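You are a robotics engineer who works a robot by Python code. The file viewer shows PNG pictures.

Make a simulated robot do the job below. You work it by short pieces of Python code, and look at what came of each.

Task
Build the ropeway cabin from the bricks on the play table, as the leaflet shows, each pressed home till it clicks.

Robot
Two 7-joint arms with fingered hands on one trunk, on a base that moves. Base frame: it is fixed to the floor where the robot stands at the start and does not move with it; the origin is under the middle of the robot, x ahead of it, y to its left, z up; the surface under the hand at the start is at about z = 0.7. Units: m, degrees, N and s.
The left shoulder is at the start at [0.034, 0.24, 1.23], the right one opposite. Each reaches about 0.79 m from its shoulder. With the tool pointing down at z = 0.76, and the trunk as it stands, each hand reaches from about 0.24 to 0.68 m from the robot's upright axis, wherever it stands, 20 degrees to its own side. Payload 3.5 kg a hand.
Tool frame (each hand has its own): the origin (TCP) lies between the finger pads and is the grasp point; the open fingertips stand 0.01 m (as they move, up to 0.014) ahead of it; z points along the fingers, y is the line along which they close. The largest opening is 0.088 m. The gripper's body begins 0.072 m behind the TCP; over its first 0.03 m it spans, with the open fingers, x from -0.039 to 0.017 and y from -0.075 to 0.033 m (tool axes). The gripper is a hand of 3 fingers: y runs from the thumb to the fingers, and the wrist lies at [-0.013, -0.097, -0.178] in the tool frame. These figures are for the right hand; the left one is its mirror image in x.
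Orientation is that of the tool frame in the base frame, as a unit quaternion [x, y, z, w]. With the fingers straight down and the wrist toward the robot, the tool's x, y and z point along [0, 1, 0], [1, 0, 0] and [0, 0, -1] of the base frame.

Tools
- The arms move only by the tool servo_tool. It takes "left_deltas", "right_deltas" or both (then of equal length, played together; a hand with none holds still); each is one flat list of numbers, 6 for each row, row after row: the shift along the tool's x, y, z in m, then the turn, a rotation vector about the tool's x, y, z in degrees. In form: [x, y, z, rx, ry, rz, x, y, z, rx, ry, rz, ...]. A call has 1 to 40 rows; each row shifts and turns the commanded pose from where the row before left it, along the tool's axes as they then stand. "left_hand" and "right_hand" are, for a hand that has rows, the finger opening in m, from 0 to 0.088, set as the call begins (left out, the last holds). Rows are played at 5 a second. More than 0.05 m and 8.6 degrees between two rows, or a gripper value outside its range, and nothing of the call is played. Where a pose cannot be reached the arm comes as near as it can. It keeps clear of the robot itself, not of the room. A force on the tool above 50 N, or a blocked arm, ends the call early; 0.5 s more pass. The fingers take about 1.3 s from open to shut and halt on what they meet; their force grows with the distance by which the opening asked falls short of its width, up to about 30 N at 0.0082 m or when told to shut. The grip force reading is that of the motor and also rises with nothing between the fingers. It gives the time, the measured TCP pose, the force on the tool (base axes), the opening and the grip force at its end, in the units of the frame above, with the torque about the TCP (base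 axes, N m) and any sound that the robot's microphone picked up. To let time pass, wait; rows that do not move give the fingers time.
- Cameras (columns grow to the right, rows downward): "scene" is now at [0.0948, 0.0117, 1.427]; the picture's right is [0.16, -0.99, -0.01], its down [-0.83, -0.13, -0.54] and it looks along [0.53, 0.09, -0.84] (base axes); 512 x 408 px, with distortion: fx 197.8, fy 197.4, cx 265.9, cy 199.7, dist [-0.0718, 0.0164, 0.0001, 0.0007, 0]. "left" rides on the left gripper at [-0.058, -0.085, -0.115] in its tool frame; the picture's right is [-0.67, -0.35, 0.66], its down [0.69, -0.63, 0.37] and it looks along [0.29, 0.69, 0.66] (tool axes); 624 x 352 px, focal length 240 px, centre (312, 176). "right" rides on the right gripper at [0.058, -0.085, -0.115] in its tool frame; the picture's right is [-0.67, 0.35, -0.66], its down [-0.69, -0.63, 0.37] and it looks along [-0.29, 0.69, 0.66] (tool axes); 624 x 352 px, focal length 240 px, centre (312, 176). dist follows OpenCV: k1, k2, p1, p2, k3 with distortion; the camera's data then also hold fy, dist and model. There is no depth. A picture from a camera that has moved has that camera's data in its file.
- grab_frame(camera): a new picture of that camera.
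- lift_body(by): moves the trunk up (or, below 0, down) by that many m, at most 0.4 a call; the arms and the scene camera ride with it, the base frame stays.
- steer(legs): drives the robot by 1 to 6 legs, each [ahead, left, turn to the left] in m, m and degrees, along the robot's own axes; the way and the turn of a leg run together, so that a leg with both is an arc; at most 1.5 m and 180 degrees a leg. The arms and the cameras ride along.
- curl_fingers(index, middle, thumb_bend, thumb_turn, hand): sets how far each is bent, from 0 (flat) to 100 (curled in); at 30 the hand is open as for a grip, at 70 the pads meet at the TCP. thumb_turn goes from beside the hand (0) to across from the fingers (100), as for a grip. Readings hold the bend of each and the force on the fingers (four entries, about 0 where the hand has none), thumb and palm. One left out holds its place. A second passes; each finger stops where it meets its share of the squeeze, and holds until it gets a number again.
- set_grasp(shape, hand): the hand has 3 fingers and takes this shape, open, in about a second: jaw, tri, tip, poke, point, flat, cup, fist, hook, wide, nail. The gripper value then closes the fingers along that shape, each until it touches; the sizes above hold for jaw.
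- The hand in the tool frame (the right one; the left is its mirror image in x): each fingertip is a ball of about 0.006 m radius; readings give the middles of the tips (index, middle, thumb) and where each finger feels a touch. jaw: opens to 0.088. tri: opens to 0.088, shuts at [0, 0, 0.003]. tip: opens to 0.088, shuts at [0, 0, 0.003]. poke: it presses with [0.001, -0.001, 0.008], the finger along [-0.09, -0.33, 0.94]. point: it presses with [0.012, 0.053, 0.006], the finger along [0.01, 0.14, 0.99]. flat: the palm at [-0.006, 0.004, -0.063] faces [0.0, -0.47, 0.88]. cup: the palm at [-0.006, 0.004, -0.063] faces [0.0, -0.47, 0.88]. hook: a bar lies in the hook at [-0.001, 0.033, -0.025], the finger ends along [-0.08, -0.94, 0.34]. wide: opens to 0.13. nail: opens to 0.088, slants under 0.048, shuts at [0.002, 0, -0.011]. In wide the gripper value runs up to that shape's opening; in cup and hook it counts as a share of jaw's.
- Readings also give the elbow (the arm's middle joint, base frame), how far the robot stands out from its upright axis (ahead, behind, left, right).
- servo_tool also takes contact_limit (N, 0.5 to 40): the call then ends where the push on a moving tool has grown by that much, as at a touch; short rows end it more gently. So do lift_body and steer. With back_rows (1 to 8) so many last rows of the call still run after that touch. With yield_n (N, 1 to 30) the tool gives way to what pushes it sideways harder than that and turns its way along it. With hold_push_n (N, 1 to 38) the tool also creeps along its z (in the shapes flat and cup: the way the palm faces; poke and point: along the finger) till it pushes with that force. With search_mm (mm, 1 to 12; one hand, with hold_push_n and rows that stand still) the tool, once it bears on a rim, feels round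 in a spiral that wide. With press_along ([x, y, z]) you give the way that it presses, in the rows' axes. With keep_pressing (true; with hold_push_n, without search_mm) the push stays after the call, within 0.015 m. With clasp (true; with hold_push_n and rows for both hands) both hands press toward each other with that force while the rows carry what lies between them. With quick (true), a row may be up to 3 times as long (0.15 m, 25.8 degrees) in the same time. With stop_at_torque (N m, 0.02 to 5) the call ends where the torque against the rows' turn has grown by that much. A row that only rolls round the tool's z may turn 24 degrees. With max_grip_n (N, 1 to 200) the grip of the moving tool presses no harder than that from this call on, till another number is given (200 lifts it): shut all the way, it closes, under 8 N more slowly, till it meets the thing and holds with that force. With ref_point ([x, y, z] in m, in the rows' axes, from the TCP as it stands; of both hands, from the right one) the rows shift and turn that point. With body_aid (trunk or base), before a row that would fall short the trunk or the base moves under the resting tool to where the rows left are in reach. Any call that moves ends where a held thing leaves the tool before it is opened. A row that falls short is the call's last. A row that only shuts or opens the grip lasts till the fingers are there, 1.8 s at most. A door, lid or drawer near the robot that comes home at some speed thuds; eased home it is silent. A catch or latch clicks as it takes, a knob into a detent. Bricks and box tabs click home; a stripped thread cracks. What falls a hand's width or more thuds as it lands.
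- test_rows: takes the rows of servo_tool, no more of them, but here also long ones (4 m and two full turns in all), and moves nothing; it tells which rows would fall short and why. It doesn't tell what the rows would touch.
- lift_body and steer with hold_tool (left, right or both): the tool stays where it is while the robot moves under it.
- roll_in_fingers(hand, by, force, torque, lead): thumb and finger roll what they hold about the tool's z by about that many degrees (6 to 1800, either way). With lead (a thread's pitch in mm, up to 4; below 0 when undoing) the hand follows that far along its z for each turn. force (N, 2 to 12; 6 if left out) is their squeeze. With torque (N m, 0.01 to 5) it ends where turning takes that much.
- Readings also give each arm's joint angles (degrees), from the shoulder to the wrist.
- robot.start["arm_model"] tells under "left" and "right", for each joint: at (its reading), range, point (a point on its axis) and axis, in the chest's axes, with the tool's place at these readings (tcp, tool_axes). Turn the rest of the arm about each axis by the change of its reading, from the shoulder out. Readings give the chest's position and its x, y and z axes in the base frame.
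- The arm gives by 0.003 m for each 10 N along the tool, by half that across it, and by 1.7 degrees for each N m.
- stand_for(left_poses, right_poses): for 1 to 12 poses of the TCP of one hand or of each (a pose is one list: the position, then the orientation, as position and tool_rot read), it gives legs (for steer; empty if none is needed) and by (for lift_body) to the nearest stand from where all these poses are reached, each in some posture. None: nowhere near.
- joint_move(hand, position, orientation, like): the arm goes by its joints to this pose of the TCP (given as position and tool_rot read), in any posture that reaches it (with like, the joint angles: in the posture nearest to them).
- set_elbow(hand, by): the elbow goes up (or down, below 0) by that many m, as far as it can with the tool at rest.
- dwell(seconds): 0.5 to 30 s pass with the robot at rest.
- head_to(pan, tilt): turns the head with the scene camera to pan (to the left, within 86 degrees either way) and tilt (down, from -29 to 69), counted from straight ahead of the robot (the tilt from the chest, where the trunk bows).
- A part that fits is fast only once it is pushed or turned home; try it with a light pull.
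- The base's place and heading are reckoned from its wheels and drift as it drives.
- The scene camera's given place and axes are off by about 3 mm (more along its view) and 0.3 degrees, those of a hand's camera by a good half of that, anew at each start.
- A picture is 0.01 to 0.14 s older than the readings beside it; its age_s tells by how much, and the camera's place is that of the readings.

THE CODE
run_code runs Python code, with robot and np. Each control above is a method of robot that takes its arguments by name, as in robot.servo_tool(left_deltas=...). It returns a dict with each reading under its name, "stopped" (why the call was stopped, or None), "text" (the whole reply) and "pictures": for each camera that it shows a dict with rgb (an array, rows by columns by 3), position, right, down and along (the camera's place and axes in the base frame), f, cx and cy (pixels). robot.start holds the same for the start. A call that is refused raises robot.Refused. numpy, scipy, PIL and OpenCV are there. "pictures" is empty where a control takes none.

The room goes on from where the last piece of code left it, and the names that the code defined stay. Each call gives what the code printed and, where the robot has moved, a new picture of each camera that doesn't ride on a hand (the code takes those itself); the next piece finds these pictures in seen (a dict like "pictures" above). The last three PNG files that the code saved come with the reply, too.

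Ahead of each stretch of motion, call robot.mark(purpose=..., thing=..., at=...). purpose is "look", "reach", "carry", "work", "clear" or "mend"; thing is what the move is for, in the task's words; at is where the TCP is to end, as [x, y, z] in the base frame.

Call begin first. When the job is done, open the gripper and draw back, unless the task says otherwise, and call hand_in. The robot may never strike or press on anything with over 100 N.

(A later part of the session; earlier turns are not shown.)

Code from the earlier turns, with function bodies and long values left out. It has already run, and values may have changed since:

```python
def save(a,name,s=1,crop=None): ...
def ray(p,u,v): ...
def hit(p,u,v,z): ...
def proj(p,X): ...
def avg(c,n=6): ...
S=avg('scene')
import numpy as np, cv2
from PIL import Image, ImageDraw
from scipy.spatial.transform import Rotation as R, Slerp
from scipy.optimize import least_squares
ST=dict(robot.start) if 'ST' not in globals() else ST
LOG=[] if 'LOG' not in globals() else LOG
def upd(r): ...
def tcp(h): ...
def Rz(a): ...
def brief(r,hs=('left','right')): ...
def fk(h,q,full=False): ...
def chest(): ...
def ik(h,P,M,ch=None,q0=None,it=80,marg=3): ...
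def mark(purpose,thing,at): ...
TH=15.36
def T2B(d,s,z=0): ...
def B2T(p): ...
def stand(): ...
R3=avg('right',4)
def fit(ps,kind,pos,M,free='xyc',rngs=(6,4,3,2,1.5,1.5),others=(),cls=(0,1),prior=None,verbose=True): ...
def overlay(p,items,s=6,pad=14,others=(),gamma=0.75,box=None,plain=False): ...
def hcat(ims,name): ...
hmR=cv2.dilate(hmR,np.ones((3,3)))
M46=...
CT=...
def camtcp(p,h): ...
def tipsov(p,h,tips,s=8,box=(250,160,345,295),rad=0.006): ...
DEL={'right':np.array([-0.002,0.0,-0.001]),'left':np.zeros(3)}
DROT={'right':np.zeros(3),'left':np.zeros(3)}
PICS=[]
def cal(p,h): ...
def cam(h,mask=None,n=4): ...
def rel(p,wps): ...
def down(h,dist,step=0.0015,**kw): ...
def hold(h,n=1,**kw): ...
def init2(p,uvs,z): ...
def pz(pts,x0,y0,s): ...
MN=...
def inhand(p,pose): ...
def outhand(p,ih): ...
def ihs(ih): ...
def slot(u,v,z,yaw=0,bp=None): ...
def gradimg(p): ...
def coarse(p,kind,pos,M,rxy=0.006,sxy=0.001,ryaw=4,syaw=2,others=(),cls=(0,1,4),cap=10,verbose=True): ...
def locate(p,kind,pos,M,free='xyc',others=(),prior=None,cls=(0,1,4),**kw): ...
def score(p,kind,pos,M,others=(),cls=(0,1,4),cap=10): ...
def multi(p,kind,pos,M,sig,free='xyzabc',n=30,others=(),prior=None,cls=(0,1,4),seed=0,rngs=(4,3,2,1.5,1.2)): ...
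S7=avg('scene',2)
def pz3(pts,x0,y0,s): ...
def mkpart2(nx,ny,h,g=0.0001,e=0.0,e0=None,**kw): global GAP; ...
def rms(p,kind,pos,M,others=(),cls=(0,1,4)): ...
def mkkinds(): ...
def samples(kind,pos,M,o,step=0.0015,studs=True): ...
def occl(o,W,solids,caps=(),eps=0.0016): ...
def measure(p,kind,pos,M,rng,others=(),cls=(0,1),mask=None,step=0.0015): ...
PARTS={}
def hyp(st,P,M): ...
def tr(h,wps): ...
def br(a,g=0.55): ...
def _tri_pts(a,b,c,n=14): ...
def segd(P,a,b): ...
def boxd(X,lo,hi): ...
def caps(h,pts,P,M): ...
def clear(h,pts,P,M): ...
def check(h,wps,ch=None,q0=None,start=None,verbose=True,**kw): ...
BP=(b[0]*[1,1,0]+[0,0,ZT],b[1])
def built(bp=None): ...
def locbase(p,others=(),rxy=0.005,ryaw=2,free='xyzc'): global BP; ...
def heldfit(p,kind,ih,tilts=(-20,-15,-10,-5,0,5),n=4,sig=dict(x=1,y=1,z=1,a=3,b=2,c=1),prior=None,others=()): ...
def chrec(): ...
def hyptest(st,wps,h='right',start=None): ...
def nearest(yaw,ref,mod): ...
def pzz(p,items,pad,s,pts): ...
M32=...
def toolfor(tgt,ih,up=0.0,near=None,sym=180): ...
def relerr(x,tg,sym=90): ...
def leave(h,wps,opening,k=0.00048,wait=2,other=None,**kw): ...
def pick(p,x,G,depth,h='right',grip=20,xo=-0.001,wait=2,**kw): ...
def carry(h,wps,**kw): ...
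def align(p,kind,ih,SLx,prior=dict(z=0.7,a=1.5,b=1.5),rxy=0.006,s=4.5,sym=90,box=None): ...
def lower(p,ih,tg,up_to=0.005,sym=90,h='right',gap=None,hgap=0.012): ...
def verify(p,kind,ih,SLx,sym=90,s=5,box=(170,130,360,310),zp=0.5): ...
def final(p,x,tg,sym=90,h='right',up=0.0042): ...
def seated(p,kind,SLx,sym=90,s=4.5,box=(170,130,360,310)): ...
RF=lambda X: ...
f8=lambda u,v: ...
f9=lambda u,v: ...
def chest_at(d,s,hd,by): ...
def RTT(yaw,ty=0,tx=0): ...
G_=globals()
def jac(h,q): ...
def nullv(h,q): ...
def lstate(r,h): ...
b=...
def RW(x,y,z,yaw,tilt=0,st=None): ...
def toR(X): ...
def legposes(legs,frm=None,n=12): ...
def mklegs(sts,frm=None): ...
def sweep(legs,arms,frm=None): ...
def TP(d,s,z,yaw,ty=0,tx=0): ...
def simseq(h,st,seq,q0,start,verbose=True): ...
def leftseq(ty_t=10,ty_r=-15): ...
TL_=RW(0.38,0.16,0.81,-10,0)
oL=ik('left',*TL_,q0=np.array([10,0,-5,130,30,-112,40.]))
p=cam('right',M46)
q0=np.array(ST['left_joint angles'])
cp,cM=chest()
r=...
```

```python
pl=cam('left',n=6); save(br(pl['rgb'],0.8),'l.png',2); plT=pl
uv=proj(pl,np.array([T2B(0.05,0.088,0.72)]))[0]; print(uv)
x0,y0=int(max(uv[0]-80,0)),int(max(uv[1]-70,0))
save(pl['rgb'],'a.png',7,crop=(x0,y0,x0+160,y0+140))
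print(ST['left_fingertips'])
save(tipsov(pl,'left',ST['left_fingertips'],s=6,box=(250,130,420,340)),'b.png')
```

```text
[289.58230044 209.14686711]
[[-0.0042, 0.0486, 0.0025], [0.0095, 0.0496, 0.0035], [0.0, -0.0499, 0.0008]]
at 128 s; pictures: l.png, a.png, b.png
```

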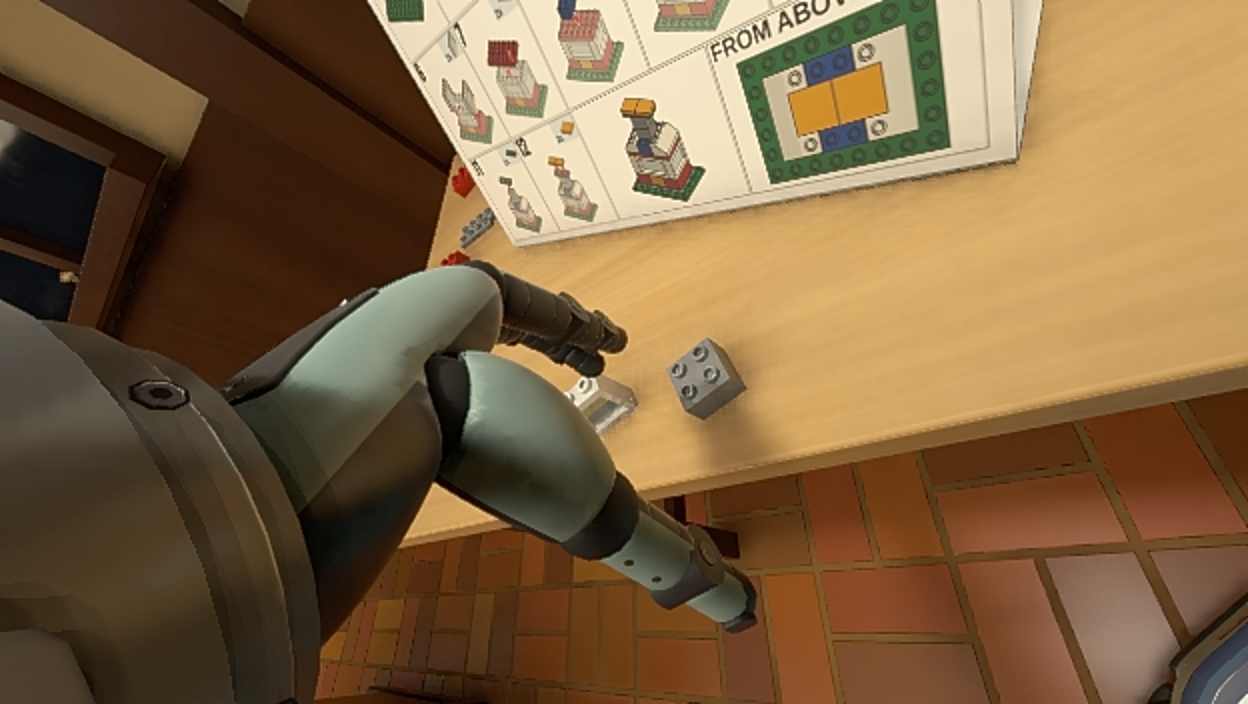

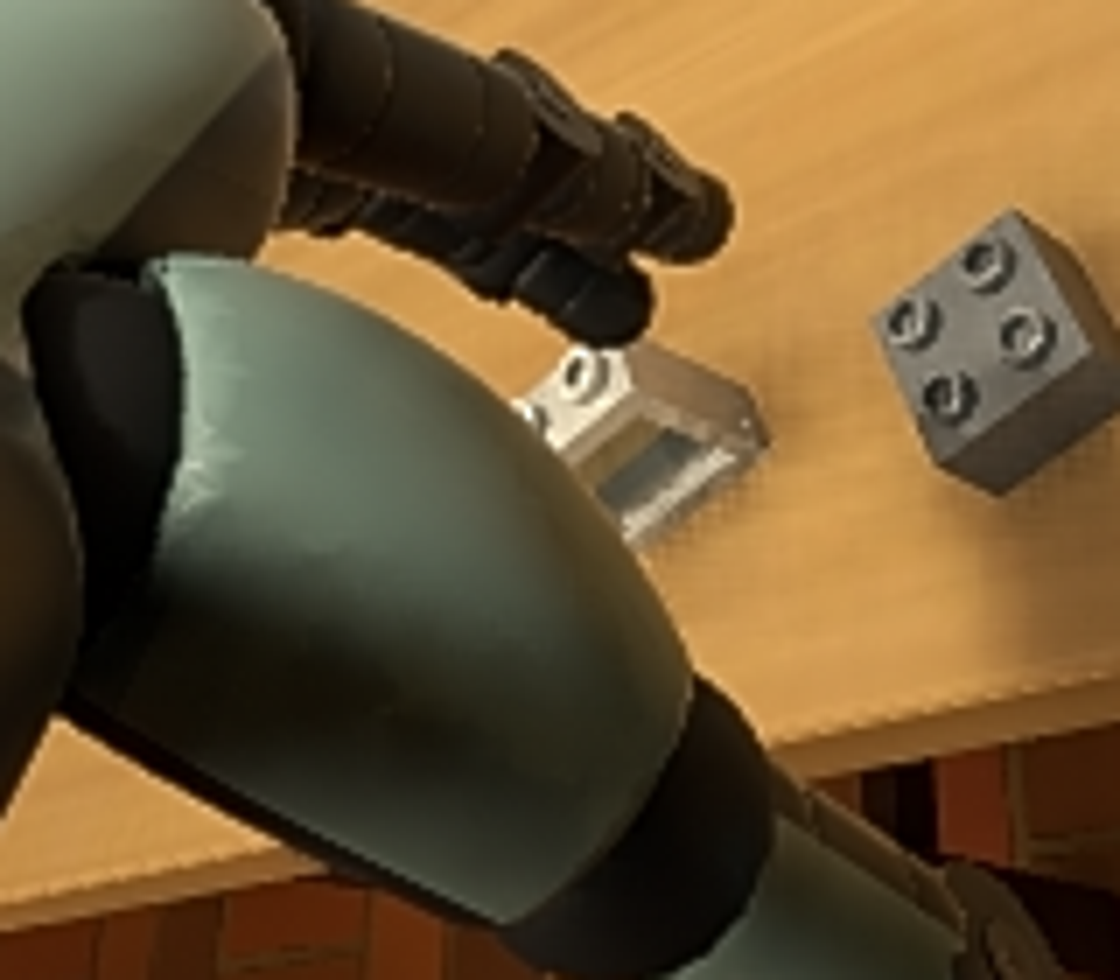

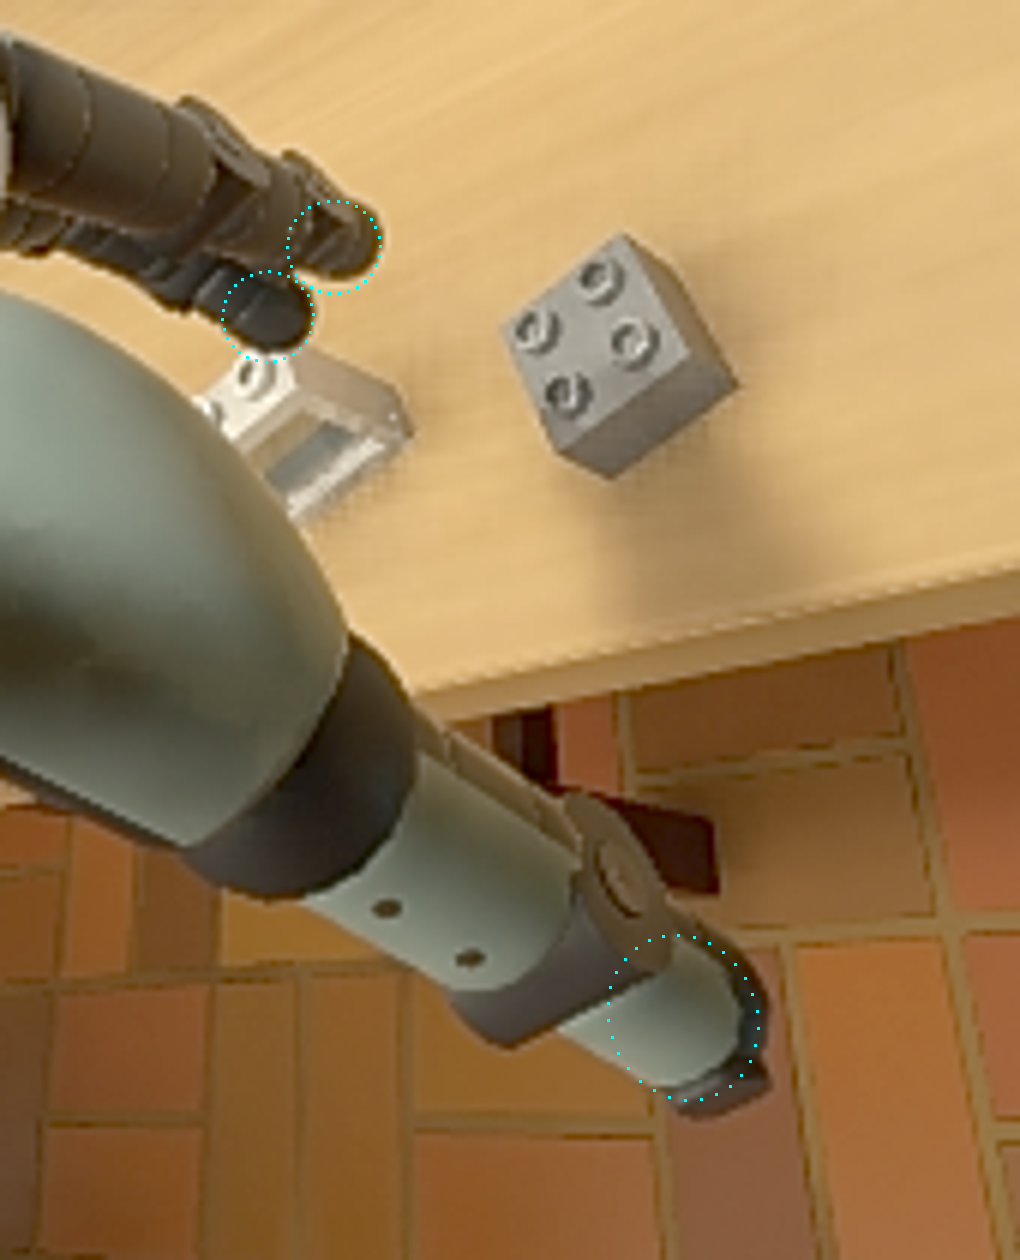

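```python
c=[(i,p['h'],p['st']['time_s'],p['st'][p['h']+'_opening'],p['st'][p['h']+'_shape'],p['st'][p['h']+'_bend']) for i,p in enumerate(PICS) if p['st'][p['h']+'_opening']>0.08]
for x in c: print(x)
print(DROT, CT)
print([k for k,v in G_.items() if isinstance(v,dict) and 'rgb' in v])
```

```text
(15, 'right', 50.5, 0.1101, 'wide', [22.0, 23.0, 0.0, 100.0])
(16, 'right', 54.0, 0.1032, 'wide', [26.0, 25.0, 0.0, 100.0])
(17, 'right', 55.5, 0.0898, 'wide', [28.0, 28.0, 23.0, 97.0])
(25, 'right', 83.8, 0.0819, 'jaw', [32.0, 35.0, 32.0, 97.0])
(38, 'left', 121.2, 0.0876, 'jaw', [30.0, 30.0, 30.0, 97.0])
(40, 'left', 128.3, 0.0876, 'jaw', [30.0, 30.0, 30.0, 97.0])
{'right': array([0., 0., 0.]), 'left': array([0., 0., 0.])} {'right': (array([ 0.058 , -0.085 , -0.1155]), array([[-0.67022712, -0.68508383, -0.28526476],
       [ 0.34847288, -0.62988383,  0.69413524],
       [-0.65524621,  0.36586066,  0.66092301]])), 'left': (array([-0.058 , -0.085 , -0.1155]), array([[-0.67012712,  0.68538383,  0.28496476],
       [-0.34877288, -0.62968383,  0.69423524],
       [ 0.65524678,  0.3658608 ,  0.66092244]]))}
['p', 'S', 'Rr', 'L1', 'S1', 'R2', 'S2', 'R3', 'S3', 'R4', 'S4', 'R5', 'S5', 'R6', 'S6', 'R7', 'R8', 'R9', 'R10', 'R11', 'R12', 'R13', 'R4c', 'R14', 'S7', 'R15', 'R16', 'R17', 'R18', 'R19', 'R3c', 'R0c', 'R2c', 'R20', 'S8', 'R21', 'R22', 'R23', 'R24', 'R25', 'R26', 'R27', 'R28', 'R29', 'R30', 'R31', 'R32', 'R33', 'R34', 'R35', 'R36', 'R37', 'R38', 'R39', 'R40', 'R41', 'R42', 'S9', 'L1c', 'sc', 'pl', 'pTravel', 'scA', 'plT']
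at 128 s; pictures: none, as the robot has not moved
```

```python
a=R3['rgb']; b=plT['rgb'][:,::-1]
box=(230,110,560,340)
hcat([np.array(Image.fromarray(br(np.ascontiguousarray(x))).crop(box).resize((330*3,230*3),Image.BICUBIC)) for x in (a,b)],'a.png')
print(R3['cx'],plT['cx'],R3['f'],plT['f'])
```

```text
312.0 312.0 240.3 240.3
at 128 s; pictures: a.png
```

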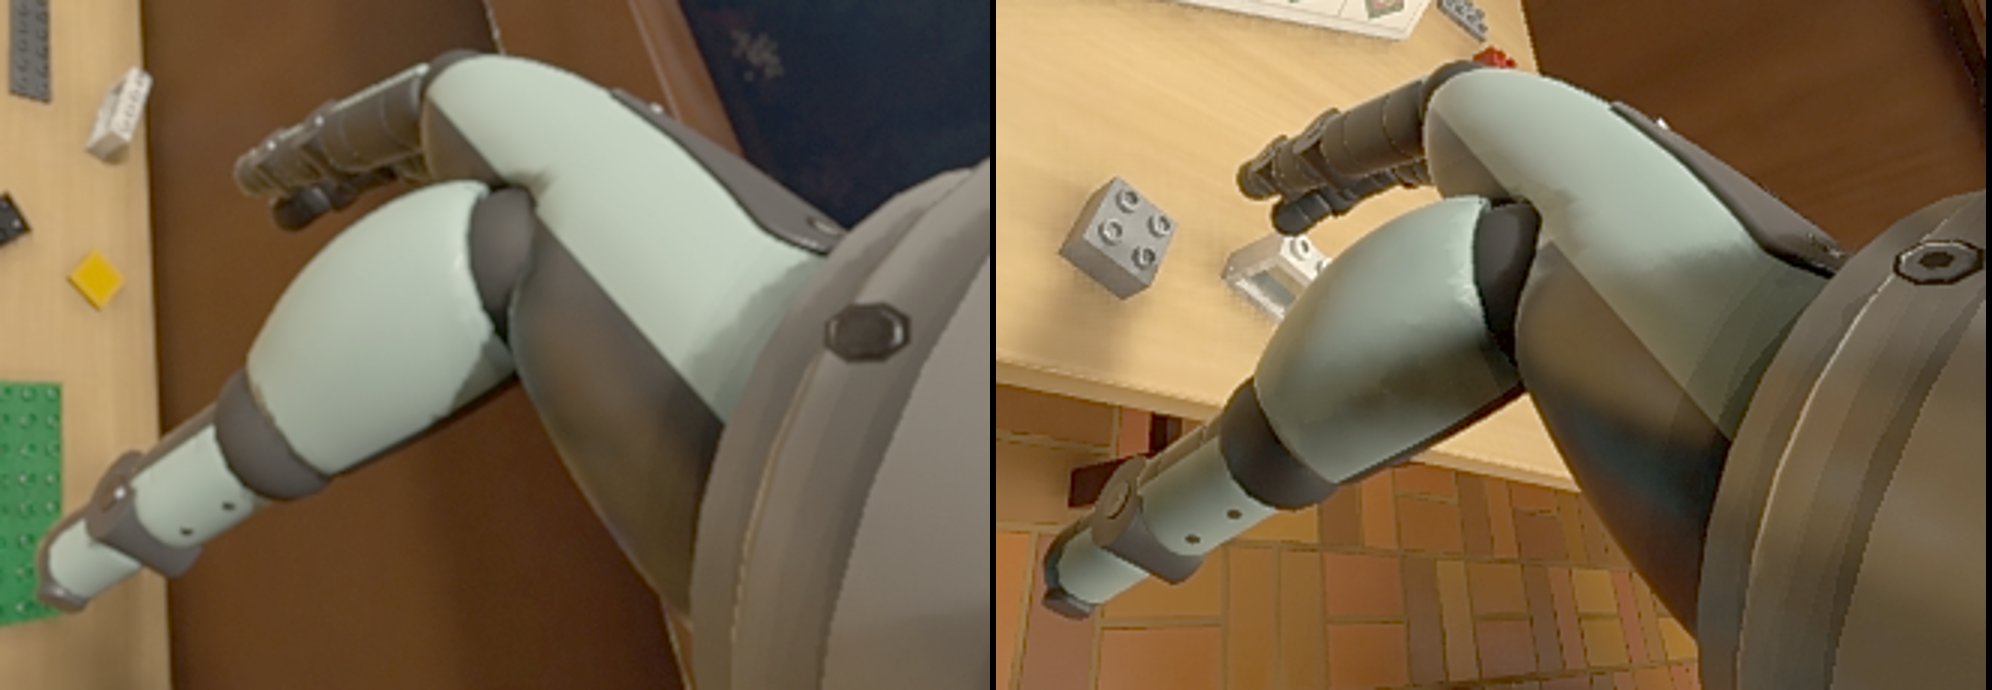

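```python
pr=cal(R3,'right')
F=[((235,175),(241,181),0.185),((273,213),(276,218),0.19),((186,532),(196,539),0.105),((229,506),(238,514),0.10),((38,570),(46,575),0.12),((465,50),(470,61),0.125),((487,188),(490,203),0.09),((657,108),(667,122),0.09)]
X=[];U=[]
for a,b,dep in F:
    u,v=230+a[0]/3-0.5,110+a[1]/3-0.5; d=ray(pr,u,v); W=pr['position']+d*dep/(d@pr['along']); t=pr['M'].T@(W-pr['tcp']); X.append(t*[-1,1,1])
    U.append((623-(230+b[0]/3-0.5),110+b[1]/3-0.5))
X=np.array(X);U=np.array(U); print((X*1000).round())
def res(x):
    DEL['left']=x[:3]/1000; DROT['left']=x[3:]; q=cal(plT,'left')
    return np.r_[((proj(q,q['tcp']+X@q['M'].T)-U)/0.6).ravel(),x[:3]/2.0,x[3:]/0.15]
s=least_squares(res,np.zeros(6),diff_step=None,x_scale=1); print(s.x.round(2),s.fun.round(1)); res(s.x)
mir=lambda m:np.ascontiguousarray(cv2.dilate(m[:,::-1],np.ones((7,7))))
hmL,L46,L32,LN=mir(hmR),mir(M46),mir(M32),mir(MN)
q=cal(plT,'left'); q['mask']=hmL
x=locate(q,'b22',*PARTS['gF'][1:],rxy=0.012,ryaw=8); x2=fit(q,'b22',*x,free='xyzc',rngs=(1.5,1.2),cls=(0,1,4)); print(B2T(x[0]),B2T(PARTS['gF'][1]),B2T(x2[0]))
save(overlay(q,[('b22',*x)],10),'a.png')
```

```text
[[-10.  45.   4.]
 [  5.  46.   5.]
 [  1. -47. -25.]
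 [ -1. -44. -34.]
 [ -3. -54.   7.]
 [-13.  30. -69.]
 [-12. -12. -78.]
 [ -4.   1. -96.]]
[-1.08 -1.32 -2.5   0.13  0.01  0.02] [ 1.  -0.  -0.4  0.4  0.8  0.3  0.1  0.2 -0.4  0.4 -0.3 -0.3 -2.6 -0.9
  2.   0.2 -0.5 -0.7 -1.3  0.9  0.1  0.2]
coarse b22 score 0.61 shift [ 2. -1.] yaw 0.0
b22 pos [0.337 0.089 0.7  ] yaw 35.51 up [0. 0.] moved [-0.8 -0.6  0. ] n 186 med 0.07 in 1.00
b22 pos [0.3368 0.0887 0.7004] yaw 35.53 up [0. 0.] moved [-0.1 -0.3  0.4] n 186 med 0.07 in 1.00
[ 0.05350588 -0.00346639  0.7       ] [ 0.05273605 -0.00158699  0.7       ] [ 0.05331057 -0.00367507  0.70036646]
at 128 s; pictures: a.png
```

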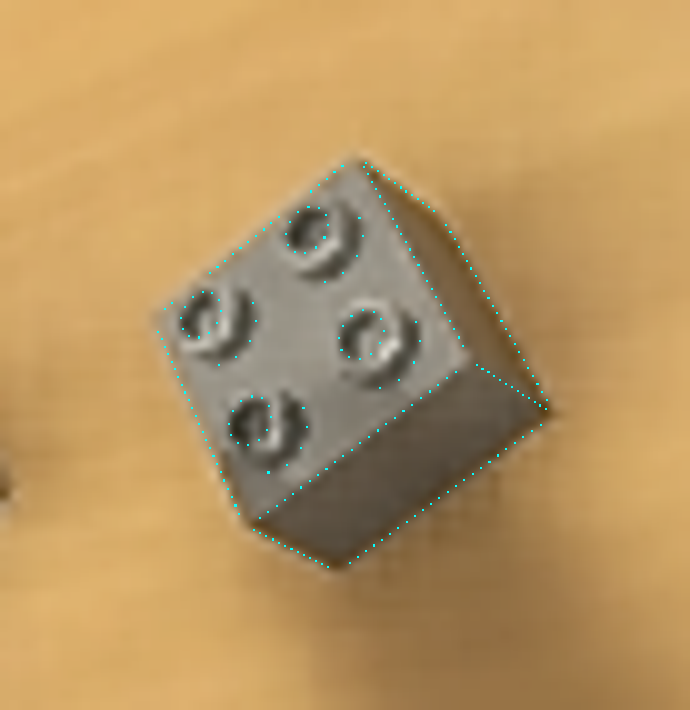

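```python
sc=avg('scene')
def footprint(p,h):
    a=np.radians(np.arange(0,360,4)); c,s=np.cos(a),np.sin(a); n=3.2
    x=np.where(c>0,0.245,0.264)*np.sign(c)*np.abs(c)**(2/n); y=0.215*np.sign(s)*np.abs(s)**(2/n)
    return np.c_[np.c_[x,y]@Rz(h)[:2,:2].T+p,np.zeros(len(a))]
def drawpath(sc,legs,name,s=4,box=(0,0,300,330),zs=(0.0,),extra=()):
    im=Image.fromarray(br(sc['rgb'],0.55)).crop(box).resize(((box[2]-box[0])*s,(box[3]-box[1])*s),Image.BICUBIC); d=ImageDraw.Draw(im)
    for z,col in zip(zs,((0,255,255),(255,0,255))):
        for p,h in legposes(legs,n=2):
            for u,v in (proj(sc,footprint(p,h)+[0,0,z])-box[:2]+0.5)*s: d.rectangle([u-1,v-1,u+1,v+1],fill=col)
    for X in extra:
        u,v=((proj(sc,np.array([T2B(*X)]))-box[:2]+0.5)*s)[0]; d.ellipse([u-4,v-4,u+4,v+4],outline=(255,255,0))
    im.save(name)
legs=mklegs([(-0.27,0.2,-20),(-0.2,0.59,-33),(0.08,0.75,-30),(0.14,0.705,-90)])
EX=[(-0.40,0.70,0.45),(-0.44,0.745,0),(0.043,0.374,0),(0.043,0.43,0),(0.1,0.374,0),(-0.25,1.1,0.75),(0.59,0.45,0),(0.63,0.6,0),(0.63,0.8,0),(0.63,1.0,0),(0.63,1.2,0)]
drawpath(sc,legs,'a.png',extra=EX)
for nm,X in dict(seat=(-0.40,0.70),cleg=(-0.44,0.745),tleg=(0.043,0.43),tleg2=(0.043,0.374),tleg3=(0.1,0.43)).items():
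    print(nm,min((round(float(np.linalg.norm(footprint(p,h)[:,:2]-T2B(*X)[:2],axis=1).min()),3),np.r_[B2T(p),h-TH].round(2).tolist()) for p,h in legposes(legs,n=20)))
```

```text
0.7956989762050654
seat (0.006, [-0.23, 0.47, -29.1])
cleg (0.022, [-0.2, 0.59, -33.0])
tleg (0.004, [-0.1, 0.64, -31.95])
tleg2 (0.032, [-0.25, 0.38, -25.85])
tleg3 (0.023, [-0.03, 0.68, -31.2])
at 128 s; pictures: a.png
```

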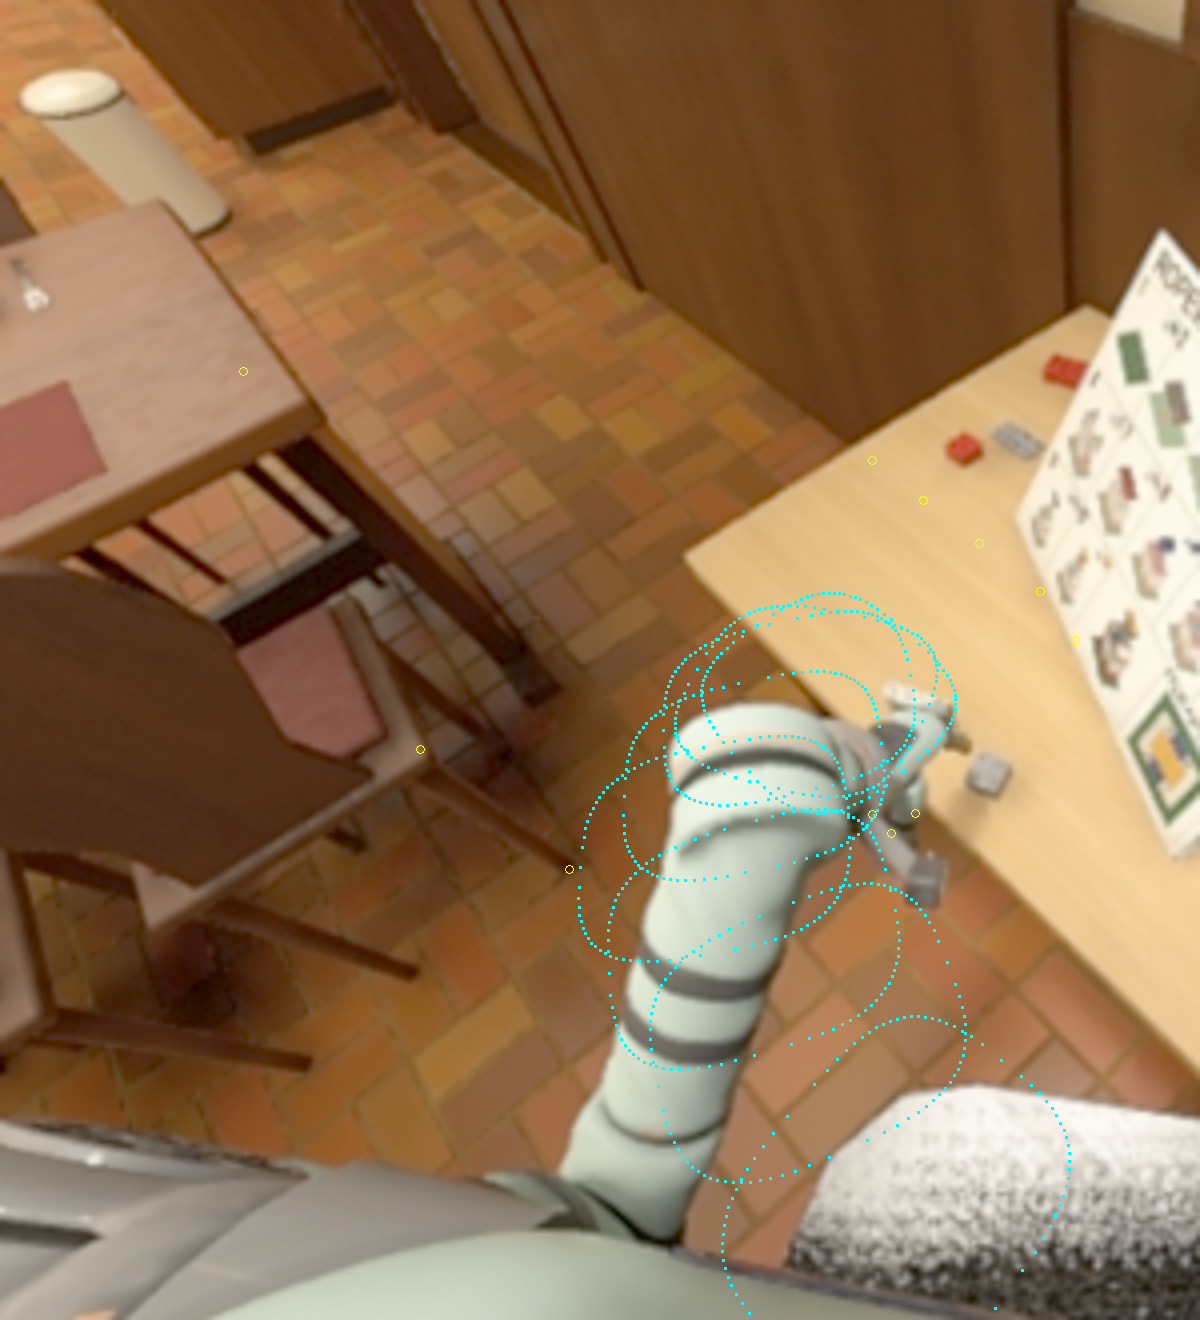

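```python
last=None
for r in LOG:
    if 'stands out' in r:
        k=(tuple(r['robot x, y, heading']),r['stands out'][1],round(r['chest position'][2],2))
        if last is None or abs(k[1]-last[1])>0.002 or abs(k[0][2]-last[0][2])>1 or abs(k[2]-last[2])>0.02: print(r['time_s'],k)
        last=k
q=cal(plT,'left')
save(br(q['rgb'],0.6),'a.png',6,crop=(500,240,624,352))
save(br(sc['rgb'],0.6),'b.png',5,crop=(160,240,400,380))
save(br(S['rgb'],0.6),'c.png',2.5)
for u,v in [(624,297),(600,318),(587,333),(584,340),(577,347),(578,352)]:
    print((u,v),[toR(hit(q,u,v,z)).round(3).tolist() for z in (0.05,0.15,0.3)])
```

```text
3.5 ((0.0026, -0.0002, 0.1), 0.23, 1.23)
8.8 ((0.1709, -0.2987, 25.5), 0.244, 1.23)
12.0 ((0.1707, -0.2986, 25.5), 0.244, 1.04)
46.1 ((0.1432, -0.2656, 52.4), 0.238, 1.04)
83.0 ((0.1431, -0.2657, 52.4), 0.237, 1.13)
85.6 ((0.173, -0.3637, 52.5), 0.263, 1.13)
(624, 297) [[0.224, 0.004, 0.05], [0.231, 0.017, 0.15], [0.241, 0.036, 0.3]]
(600, 318) [[0.224, 0.07, 0.05], [0.231, 0.075, 0.15], [0.242, 0.083, 0.3]]
(587, 333) [[0.221, 0.113, 0.05], [0.228, 0.113, 0.15], [0.239, 0.114, 0.3]]
(584, 340) [[0.216, 0.129, 0.05], [0.224, 0.128, 0.15], [0.236, 0.125, 0.3]]
(577, 347) [[0.215, 0.15, 0.05], [0.223, 0.147, 0.15], [0.235, 0.141, 0.3]]
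(578, 352) [[0.209, 0.158, 0.05], [0.218, 0.153, 0.15], [0.231, 0.146, 0.3]]
at 128 s; pictures: a.png, b.png, c.png
```

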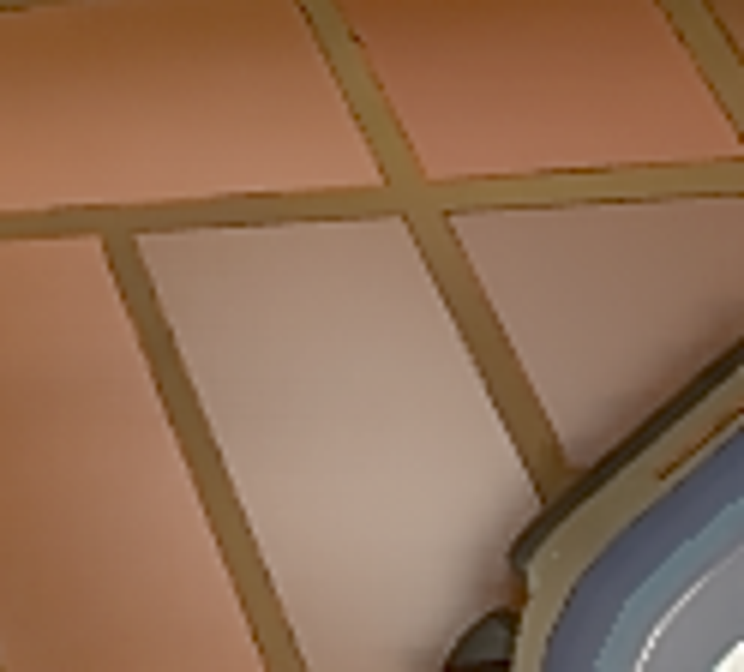

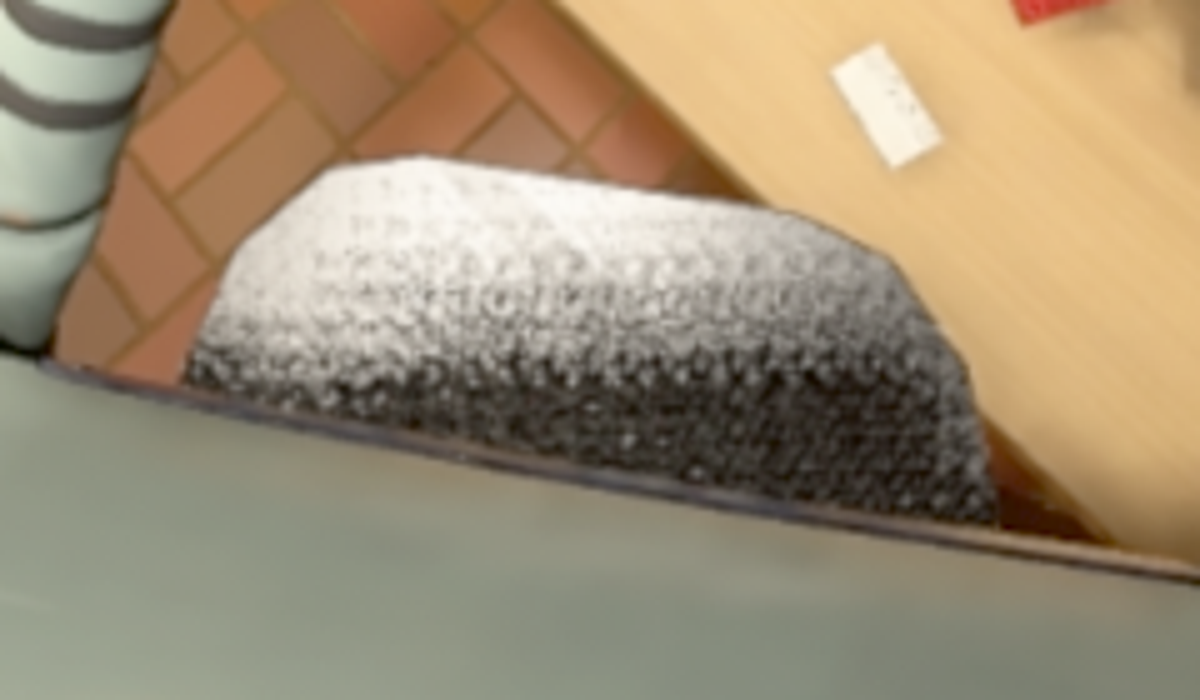

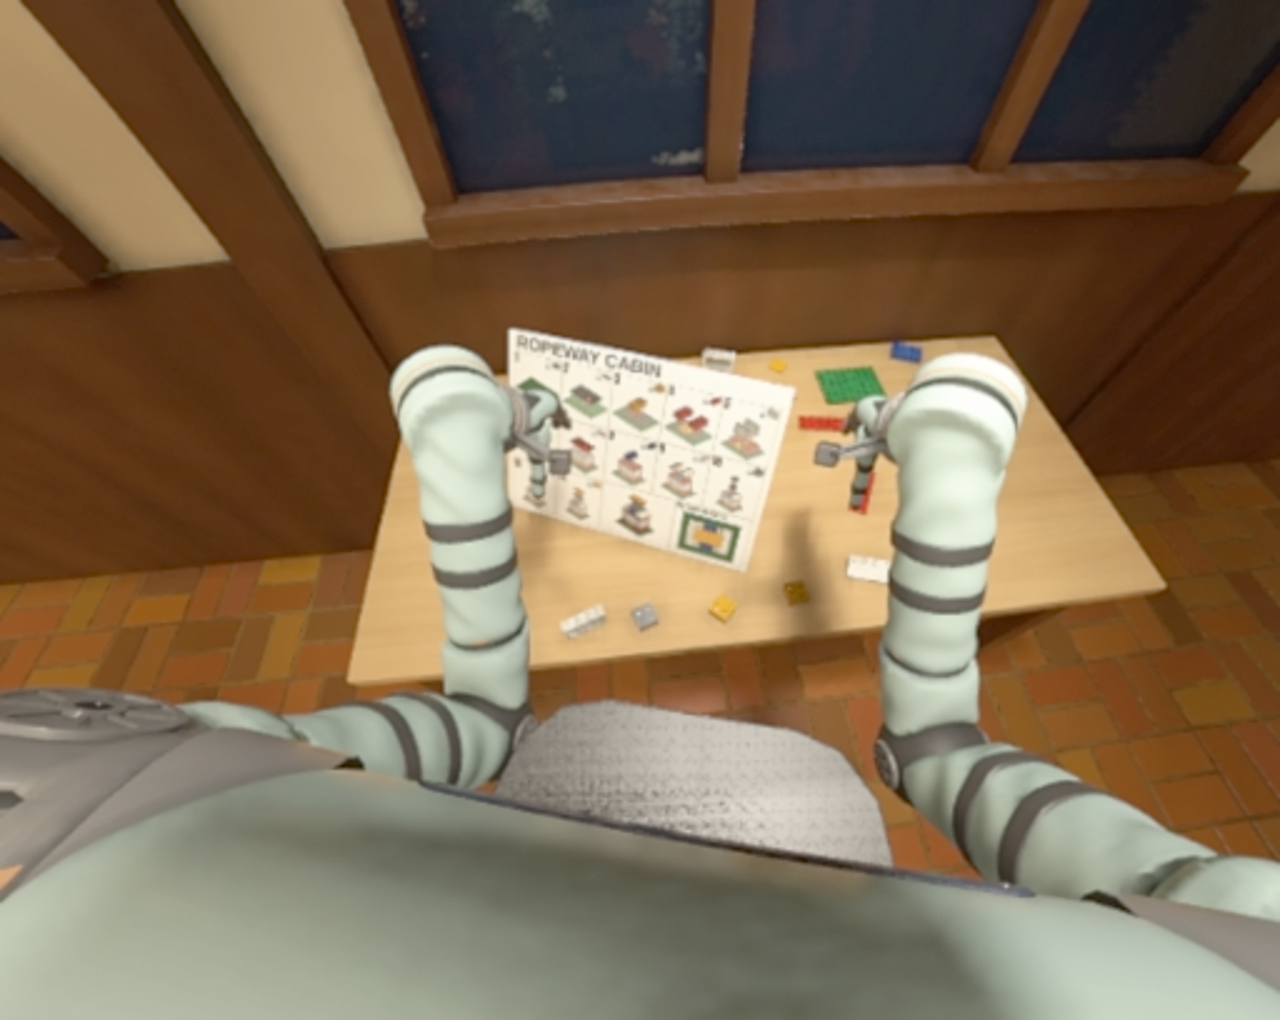

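```python
for k in ['S','S1','S2','S3','S4','S5','S6','S7','S8','S9','sc']:
    print(k,B2T(G_[k]['position']).round(3),np.round(G_[k]['along'],2))
box=(30,120,190,280)
save(br(sc['rgb'],0.5),'a.png',7,crop=box)
for k,n in (('S7','b.png'),):
    uv=proj(G_[k],np.array([T2B(-0.42,0.72,0.25)]))[0]; x0,y0=max(int(uv[0])-80,0),int(uv[1])-80; print(k,x0,y0)
    save(br(G_[k]['rgb'],0.5),n,7,crop=(x0,y0,x0+160,y0+160))
```

```text
S [-0.2   -0.014  1.427] [ 0.53  0.09 -0.84]
S1 [-0.2   -0.012  1.427] [ 0.53  0.09 -0.84]
S2 [-0.199 -0.013  1.427] [ 0.53  0.09 -0.84]
S3 [-0.119 -0.301  1.427] [ 0.44  0.31 -0.84]
S4 [-0.011 -0.285  1.207] [ 0.26  0.22 -0.94]
S5 [-0.012 -0.286  1.208] [ 0.26  0.23 -0.94]
S6 [-0.013 -0.285  1.209] [ 0.26  0.23 -0.94]
S7 [-0.011 -0.285  1.208] [ 0.26  0.22 -0.94]
S8 [-0.072 -0.159  1.208] [ 0.13  0.32 -0.94]
S9 [-0.119 -0.3    1.313] [ 0.2   0.4  -0.89]
sc [-0.116 -0.302  1.313] [ 0.19  0.41 -0.89]
S7 0 198
at 128 s; pictures: a.png, b.png
```

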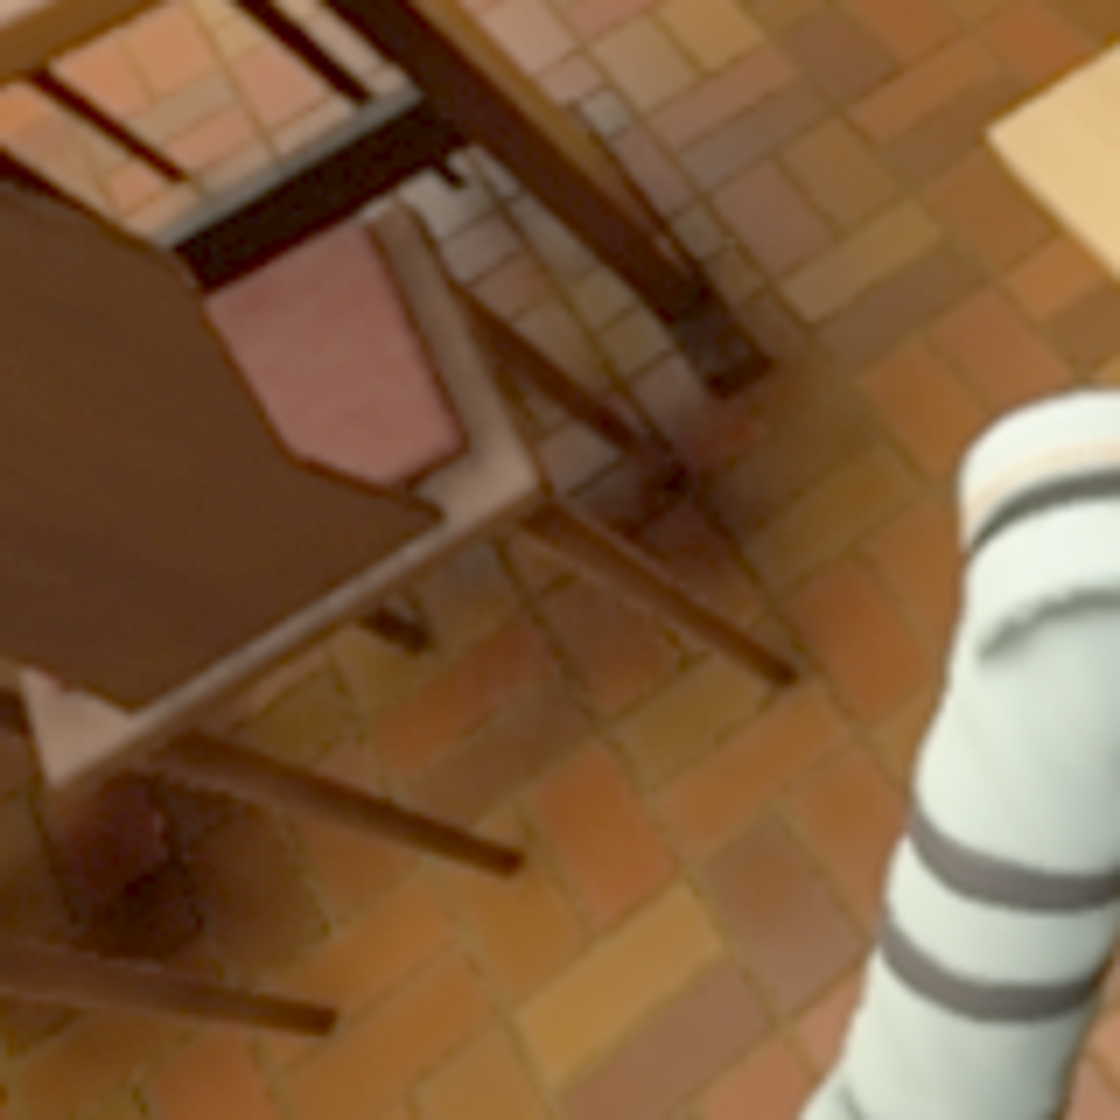

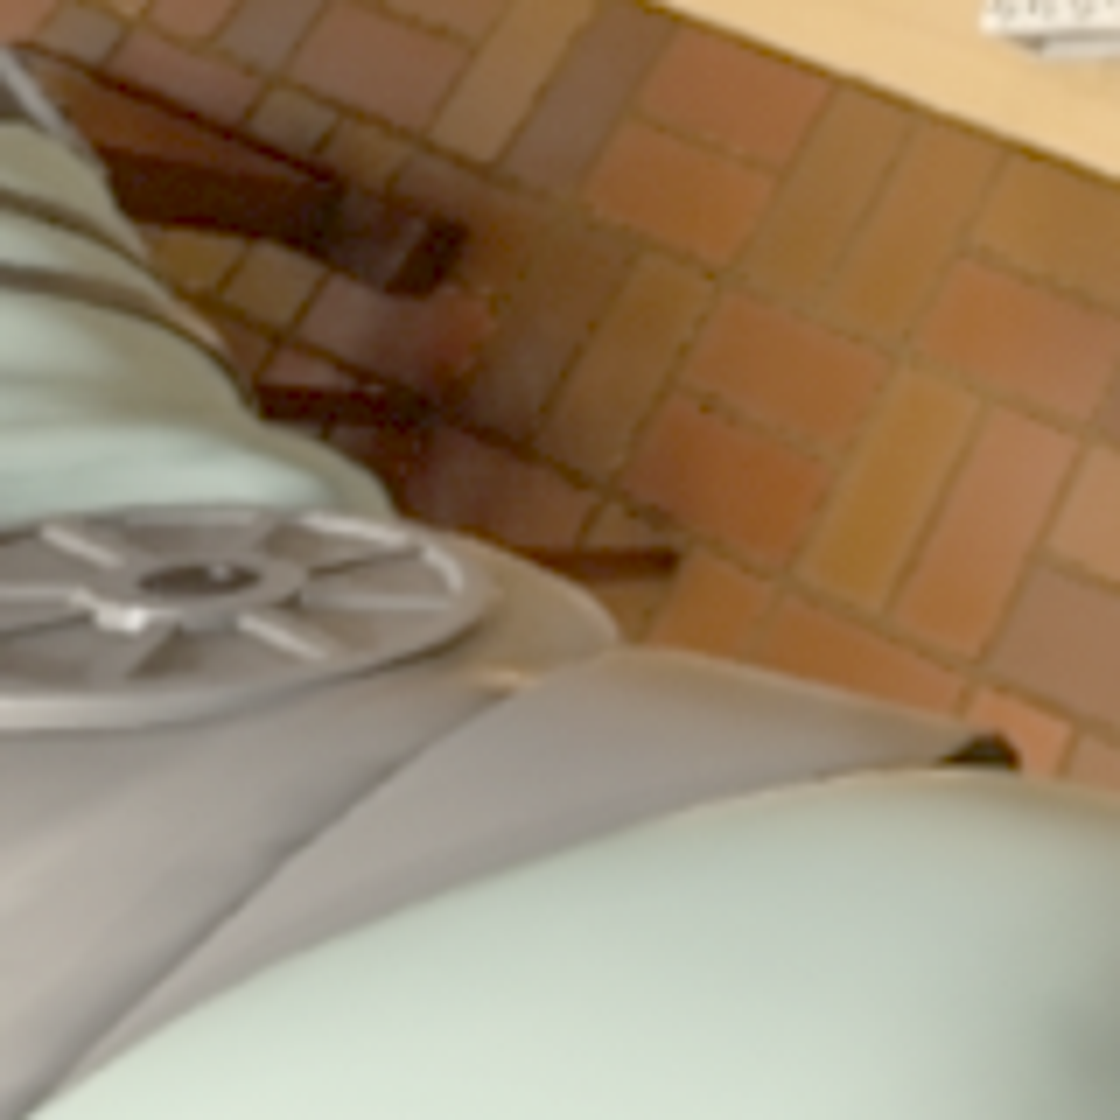

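```python
f7=lambda u,v:(30+u/7-0.5,120+v/7-0.5)
for nm,(u,v) in dict(near=(797,678),far=(690,478),near2=(522,860),far2=(432,640),tableleg=(770,372)).items(): print(nm,B2T(hit(sc,*f7(u,v),0)).round(3))
print(B2T(hit(S7,680/7-0.5,198+562/7-0.5,0)).round(3))
for z in (0.40,0.43,0.46,0.49):
    print(z,[B2T(hit(sc,*f7(*uv),z)).round(3)[:2].tolist() for uv in [(543,480),(405,200),(55,790),(440,515),(540,520),(190,745)]])
# table leg from the left camera
q=cal(plT,'left'); print([B2T(hit(q,250+u/6-0.5,130+v/6-0.5,0)).round(3) for u,v in [(718,820),(720,892)]])
q=cal(PICS[38],'left'); print([B2T(hit(q,u/2-0.5,v/2-0.5,0)).round(3) for u,v in [(897,500),(919,493),(905,462)]])
```

```text
near [-0.429  0.741  0.   ]
far [-0.403  1.064  0.   ]
near2 [-0.745  0.768  0.   ]
far2 [-0.721  1.088  0.   ]
tableleg [-0.262  1.131  0.   ]
[-0.432  0.739  0.   ]
0.4 [[-0.409, 0.74], [-0.385, 1.147], [-0.811, 0.76], [-0.488, 0.773], [-0.426, 0.704], [-0.718, 0.72]]
0.43 [[-0.399, 0.705], [-0.376, 1.099], [-0.788, 0.725], [-0.476, 0.738], [-0.416, 0.671], [-0.698, 0.686]]
0.46 [[-0.389, 0.671], [-0.367, 1.052], [-0.765, 0.69], [-0.464, 0.702], [-0.406, 0.638], [-0.678, 0.653]]
0.49 [[-0.38, 0.637], [-0.358, 1.004], [-0.742, 0.655], [-0.451, 0.667], [-0.396, 0.605], [-0.658, 0.619]]
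[array([0.087, 0.369, 0.   ]), array([0.042, 0.373, 0.   ])]
[array([0.044, 0.418, 0.   ]), array([0.044, 0.373, 0.   ]), array([0.112, 0.37 , 0.   ])]
at 128 s; pictures: none, as the robot has not moved
```

```python
for uv in [(295,455),(160,240),(0,175)]:
    print(uv,[(z,B2T(hit(sc,*f7(*uv),z)).round(3)[:2].tolist()) for z in (0.5,0.55,0.6,0.7,0.75,0.8,0.9)])
def fdist(p,h,X):
    v=np.abs(Rz(-h)[:2,:2]@(T2B(*X)[:2]-p)); rr=0.05; q=v-[0.23-rr,0.20-rr]
    return np.linalg.norm(np.maximum(q,0))+min(q.max(),0)-rr
OB2=dict(seat=(-0.40,0.71),cleg=(-0.429,0.741),tleg=(0.043,0.418),tleg2=(0.043,0.372),tleg3=(0.088,0.418),str1=(0.2,0.418),str2=(0.35,0.418))
def margins(legs,frm=None):
    for nm,X in OB2.items(): print(nm,min((round(float(fdist(p,h,X)),3),np.r_[B2T(p),h-TH].round(2).tolist()) for p,h in legposes(legs,frm,n=30)))
ax=np.array([0.55,0.835]); C=np.array([-0.182,0.566])
W1=C-0.24*ax; W2=C+0.2*ax
print(W1,W2)
sts=[(W1[0],W1[1],-33.4),(W2[0],W2[1],-33.4),(0.08,0.76,-33.4),(0.14,0.705,-90)]
legs=mklegs(sts); margins(legs); print([np.r_[B2T(p),h-TH].round(2).tolist() for p,h in legposes(legs,n=4)])
sts=[(-0.26,0.05,-15),(W1[0],W1[1],-33.4),(W2[0],W2[1],-33.4),(0.08,0.76,-33.4),(0.14,0.705,-90)]
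legs=mklegs(sts); margins(legs); print([np.r_[B2T(p),h-TH].round(2).tolist() for p,h in legposes(legs,n=4)])
def armsnow(): 
    o={}
    for h in('left','right'): o[h]=(ik(h,*tcp(h))[2],*tcp(h))
    return o
sweep(legs,armsnow())
```

```text
(295, 455) [(0.5, [-0.514, 0.795]), (0.55, [-0.489, 0.727]), (0.6, [-0.465, 0.66]), (0.7, [-0.416, 0.525]), (0.75, [-0.391, 0.458]), (0.8, [-0.367, 0.39]), (0.9, [-0.318, 0.255])]
(160, 240) [(0.5, [-0.531, 1.113]), (0.55, [-0.506, 1.026]), (0.6, [-0.48, 0.939]), (0.7, [-0.429, 0.765]), (0.75, [-0.403, 0.678]), (0.8, [-0.378, 0.591]), (0.9, [-0.327, 0.417])]
(0, 175) [(0.5, [-0.618, 1.309]), (0.55, [-0.587, 1.21]), (0.6, [-0.556, 1.111]), (0.7, [-0.495, 0.913]), (0.75, [-0.464, 0.814]), (0.8, [-0.433, 0.715]), (0.9, [-0.371, 0.517])]
[-0.314   0.3656] [-0.072  0.733]
seat (0.031, [-0.27, 0.44, -33.4])
cleg (0.072, [-0.13, 0.65, -33.4])
tleg (0.039, [-0.27, 0.44, -33.4])
tleg2 (0.065, [-0.29, 0.4, -33.4])
tleg3 (0.044, [0.11, 0.74, -59.81])
str1 (0.057, [0.14, 0.7, -90.0])
str2 (0.073, [0.14, 0.7, -90.0])
[[-0.34, -0.23, 19.51], [-0.39, -0.03, 1.87], [-0.38, 0.17, -15.76], [-0.31, 0.37, -33.4], [-0.25, 0.46, -33.4], [-0.19, 0.55, -33.4], [-0.13, 0.64, -33.4], [-0.07, 0.73, -33.4], [-0.03, 0.74, -33.4], [0.0, 0.75, -33.4], [0.04, 0.75, -33.4], [0.08, 0.76, -33.4], [0.1, 0.75, -47.55], [0.12, 0.74, -61.7], [0.13, 0.72, -75.85], [0.14, 0.7, -90.0]]
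seat (0.031, [-0.27, 0.44, -33.4])
cleg (0.072, [-0.13, 0.65, -33.4])
tleg (0.039, [-0.27, 0.44, -33.4])
tleg2 (0.065, [-0.29, 0.4, -33.4])
tleg3 (0.044, [0.11, 0.74, -59.81])
str1 (0.057, [0.14, 0.7, -90.0])
str2 (0.073, [0.14, 0.7, -90.0])
[[-0.27, -0.29, 24.11], [-0.29, -0.18, 11.07], [-0.29, -0.06, -1.97], [-0.26, 0.05, -15.0], [-0.28, 0.13, -19.6], [-0.3, 0.21, -24.2], [-0.31, 0.29, -28.8], [-0.31, 0.37, -33.4], [-0.25, 0.46, -33.4], [-0.19, 0.55, -33.4], [-0.13, 0.64, -33.4], [-0.07, 0.73, -33.4], [-0.03, 0.74, -33.4], [0.0, 0.75, -33.4], [0.04, 0.75, -33.4], [0.08, 0.76, -33.4], [0.1, 0.75, -47.55], [0.12, 0.74, -61.7], [0.13, 0.72, -75.85], [0.14, 0.7, -90.0]]
('left', 'leaf') (0.102, 'palm', (-0.26, 0.05, -15.0))
('left', 'table') (0.11, 'up', (-0.26, 0.05, -15.0))
('left', 'sill') (0.203, 'wr', (0.13, 0.72, -75.85))
('left', 'wall') (0.101, 'palm', (0.08, 0.76, -33.4))
('right', 'leaf') (0.107, 'palm', (0.08, 0.76, -33.4))
('right', 'table') (0.195, 'wr', (-0.24, -0.36, 32.8))
('right', 'sill') (0.282, 'palm', (-0.24, -0.36, 32.8))
('right', 'wall') (0.321, 'palm', (-0.24, -0.36, 32.8))
at 128 s; pictures: none, as the robot has not moved
```

```python
legs=mklegs([(-0.26,0.05,-15),(W1[0],W1[1],-33.4)])
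mark('reach','red 2x4 bricks',RW(0.40,-0.31,0.83,0,st=(W1[0],W1[1],-33.4))[0])
r=upd(robot.steer(legs=legs)); print(r['stopped'],r['text'][:300]); print(stand())
sc2=avg('scene'); save(br(sc2['rgb'],0.8),'s.png',2.5)
p=cam('right',M46); save(br(p['rgb'],0.8),'r.png',2)
pl=cam('left',hmL); save(br(pl['rgb'],0.8),'l.png',2)
```

```text
None time_s: 133.4
left_position: [0.2794, 0.3999, 0.8101]
left_tool_rot: [0.852, 0.523, 0.001, 0.001]
left_ft_force: [0.0, 0.6, 0.1]
left_moment: [0.02, -0.02, 0.0]
left_opening: 0.0876
left_gripper_force: 0.0
left_shape: jaw
left_bend: [30.0, 30.0, 30.0, 97.0]
left_finger forces: [0.1, 0.0, 0.1, 0.1, 0
[ -0.33    0.376 -31.86 ]
0.7997871349060458
at 133 s; pictures: scene, s.png, r.png, l.png
```

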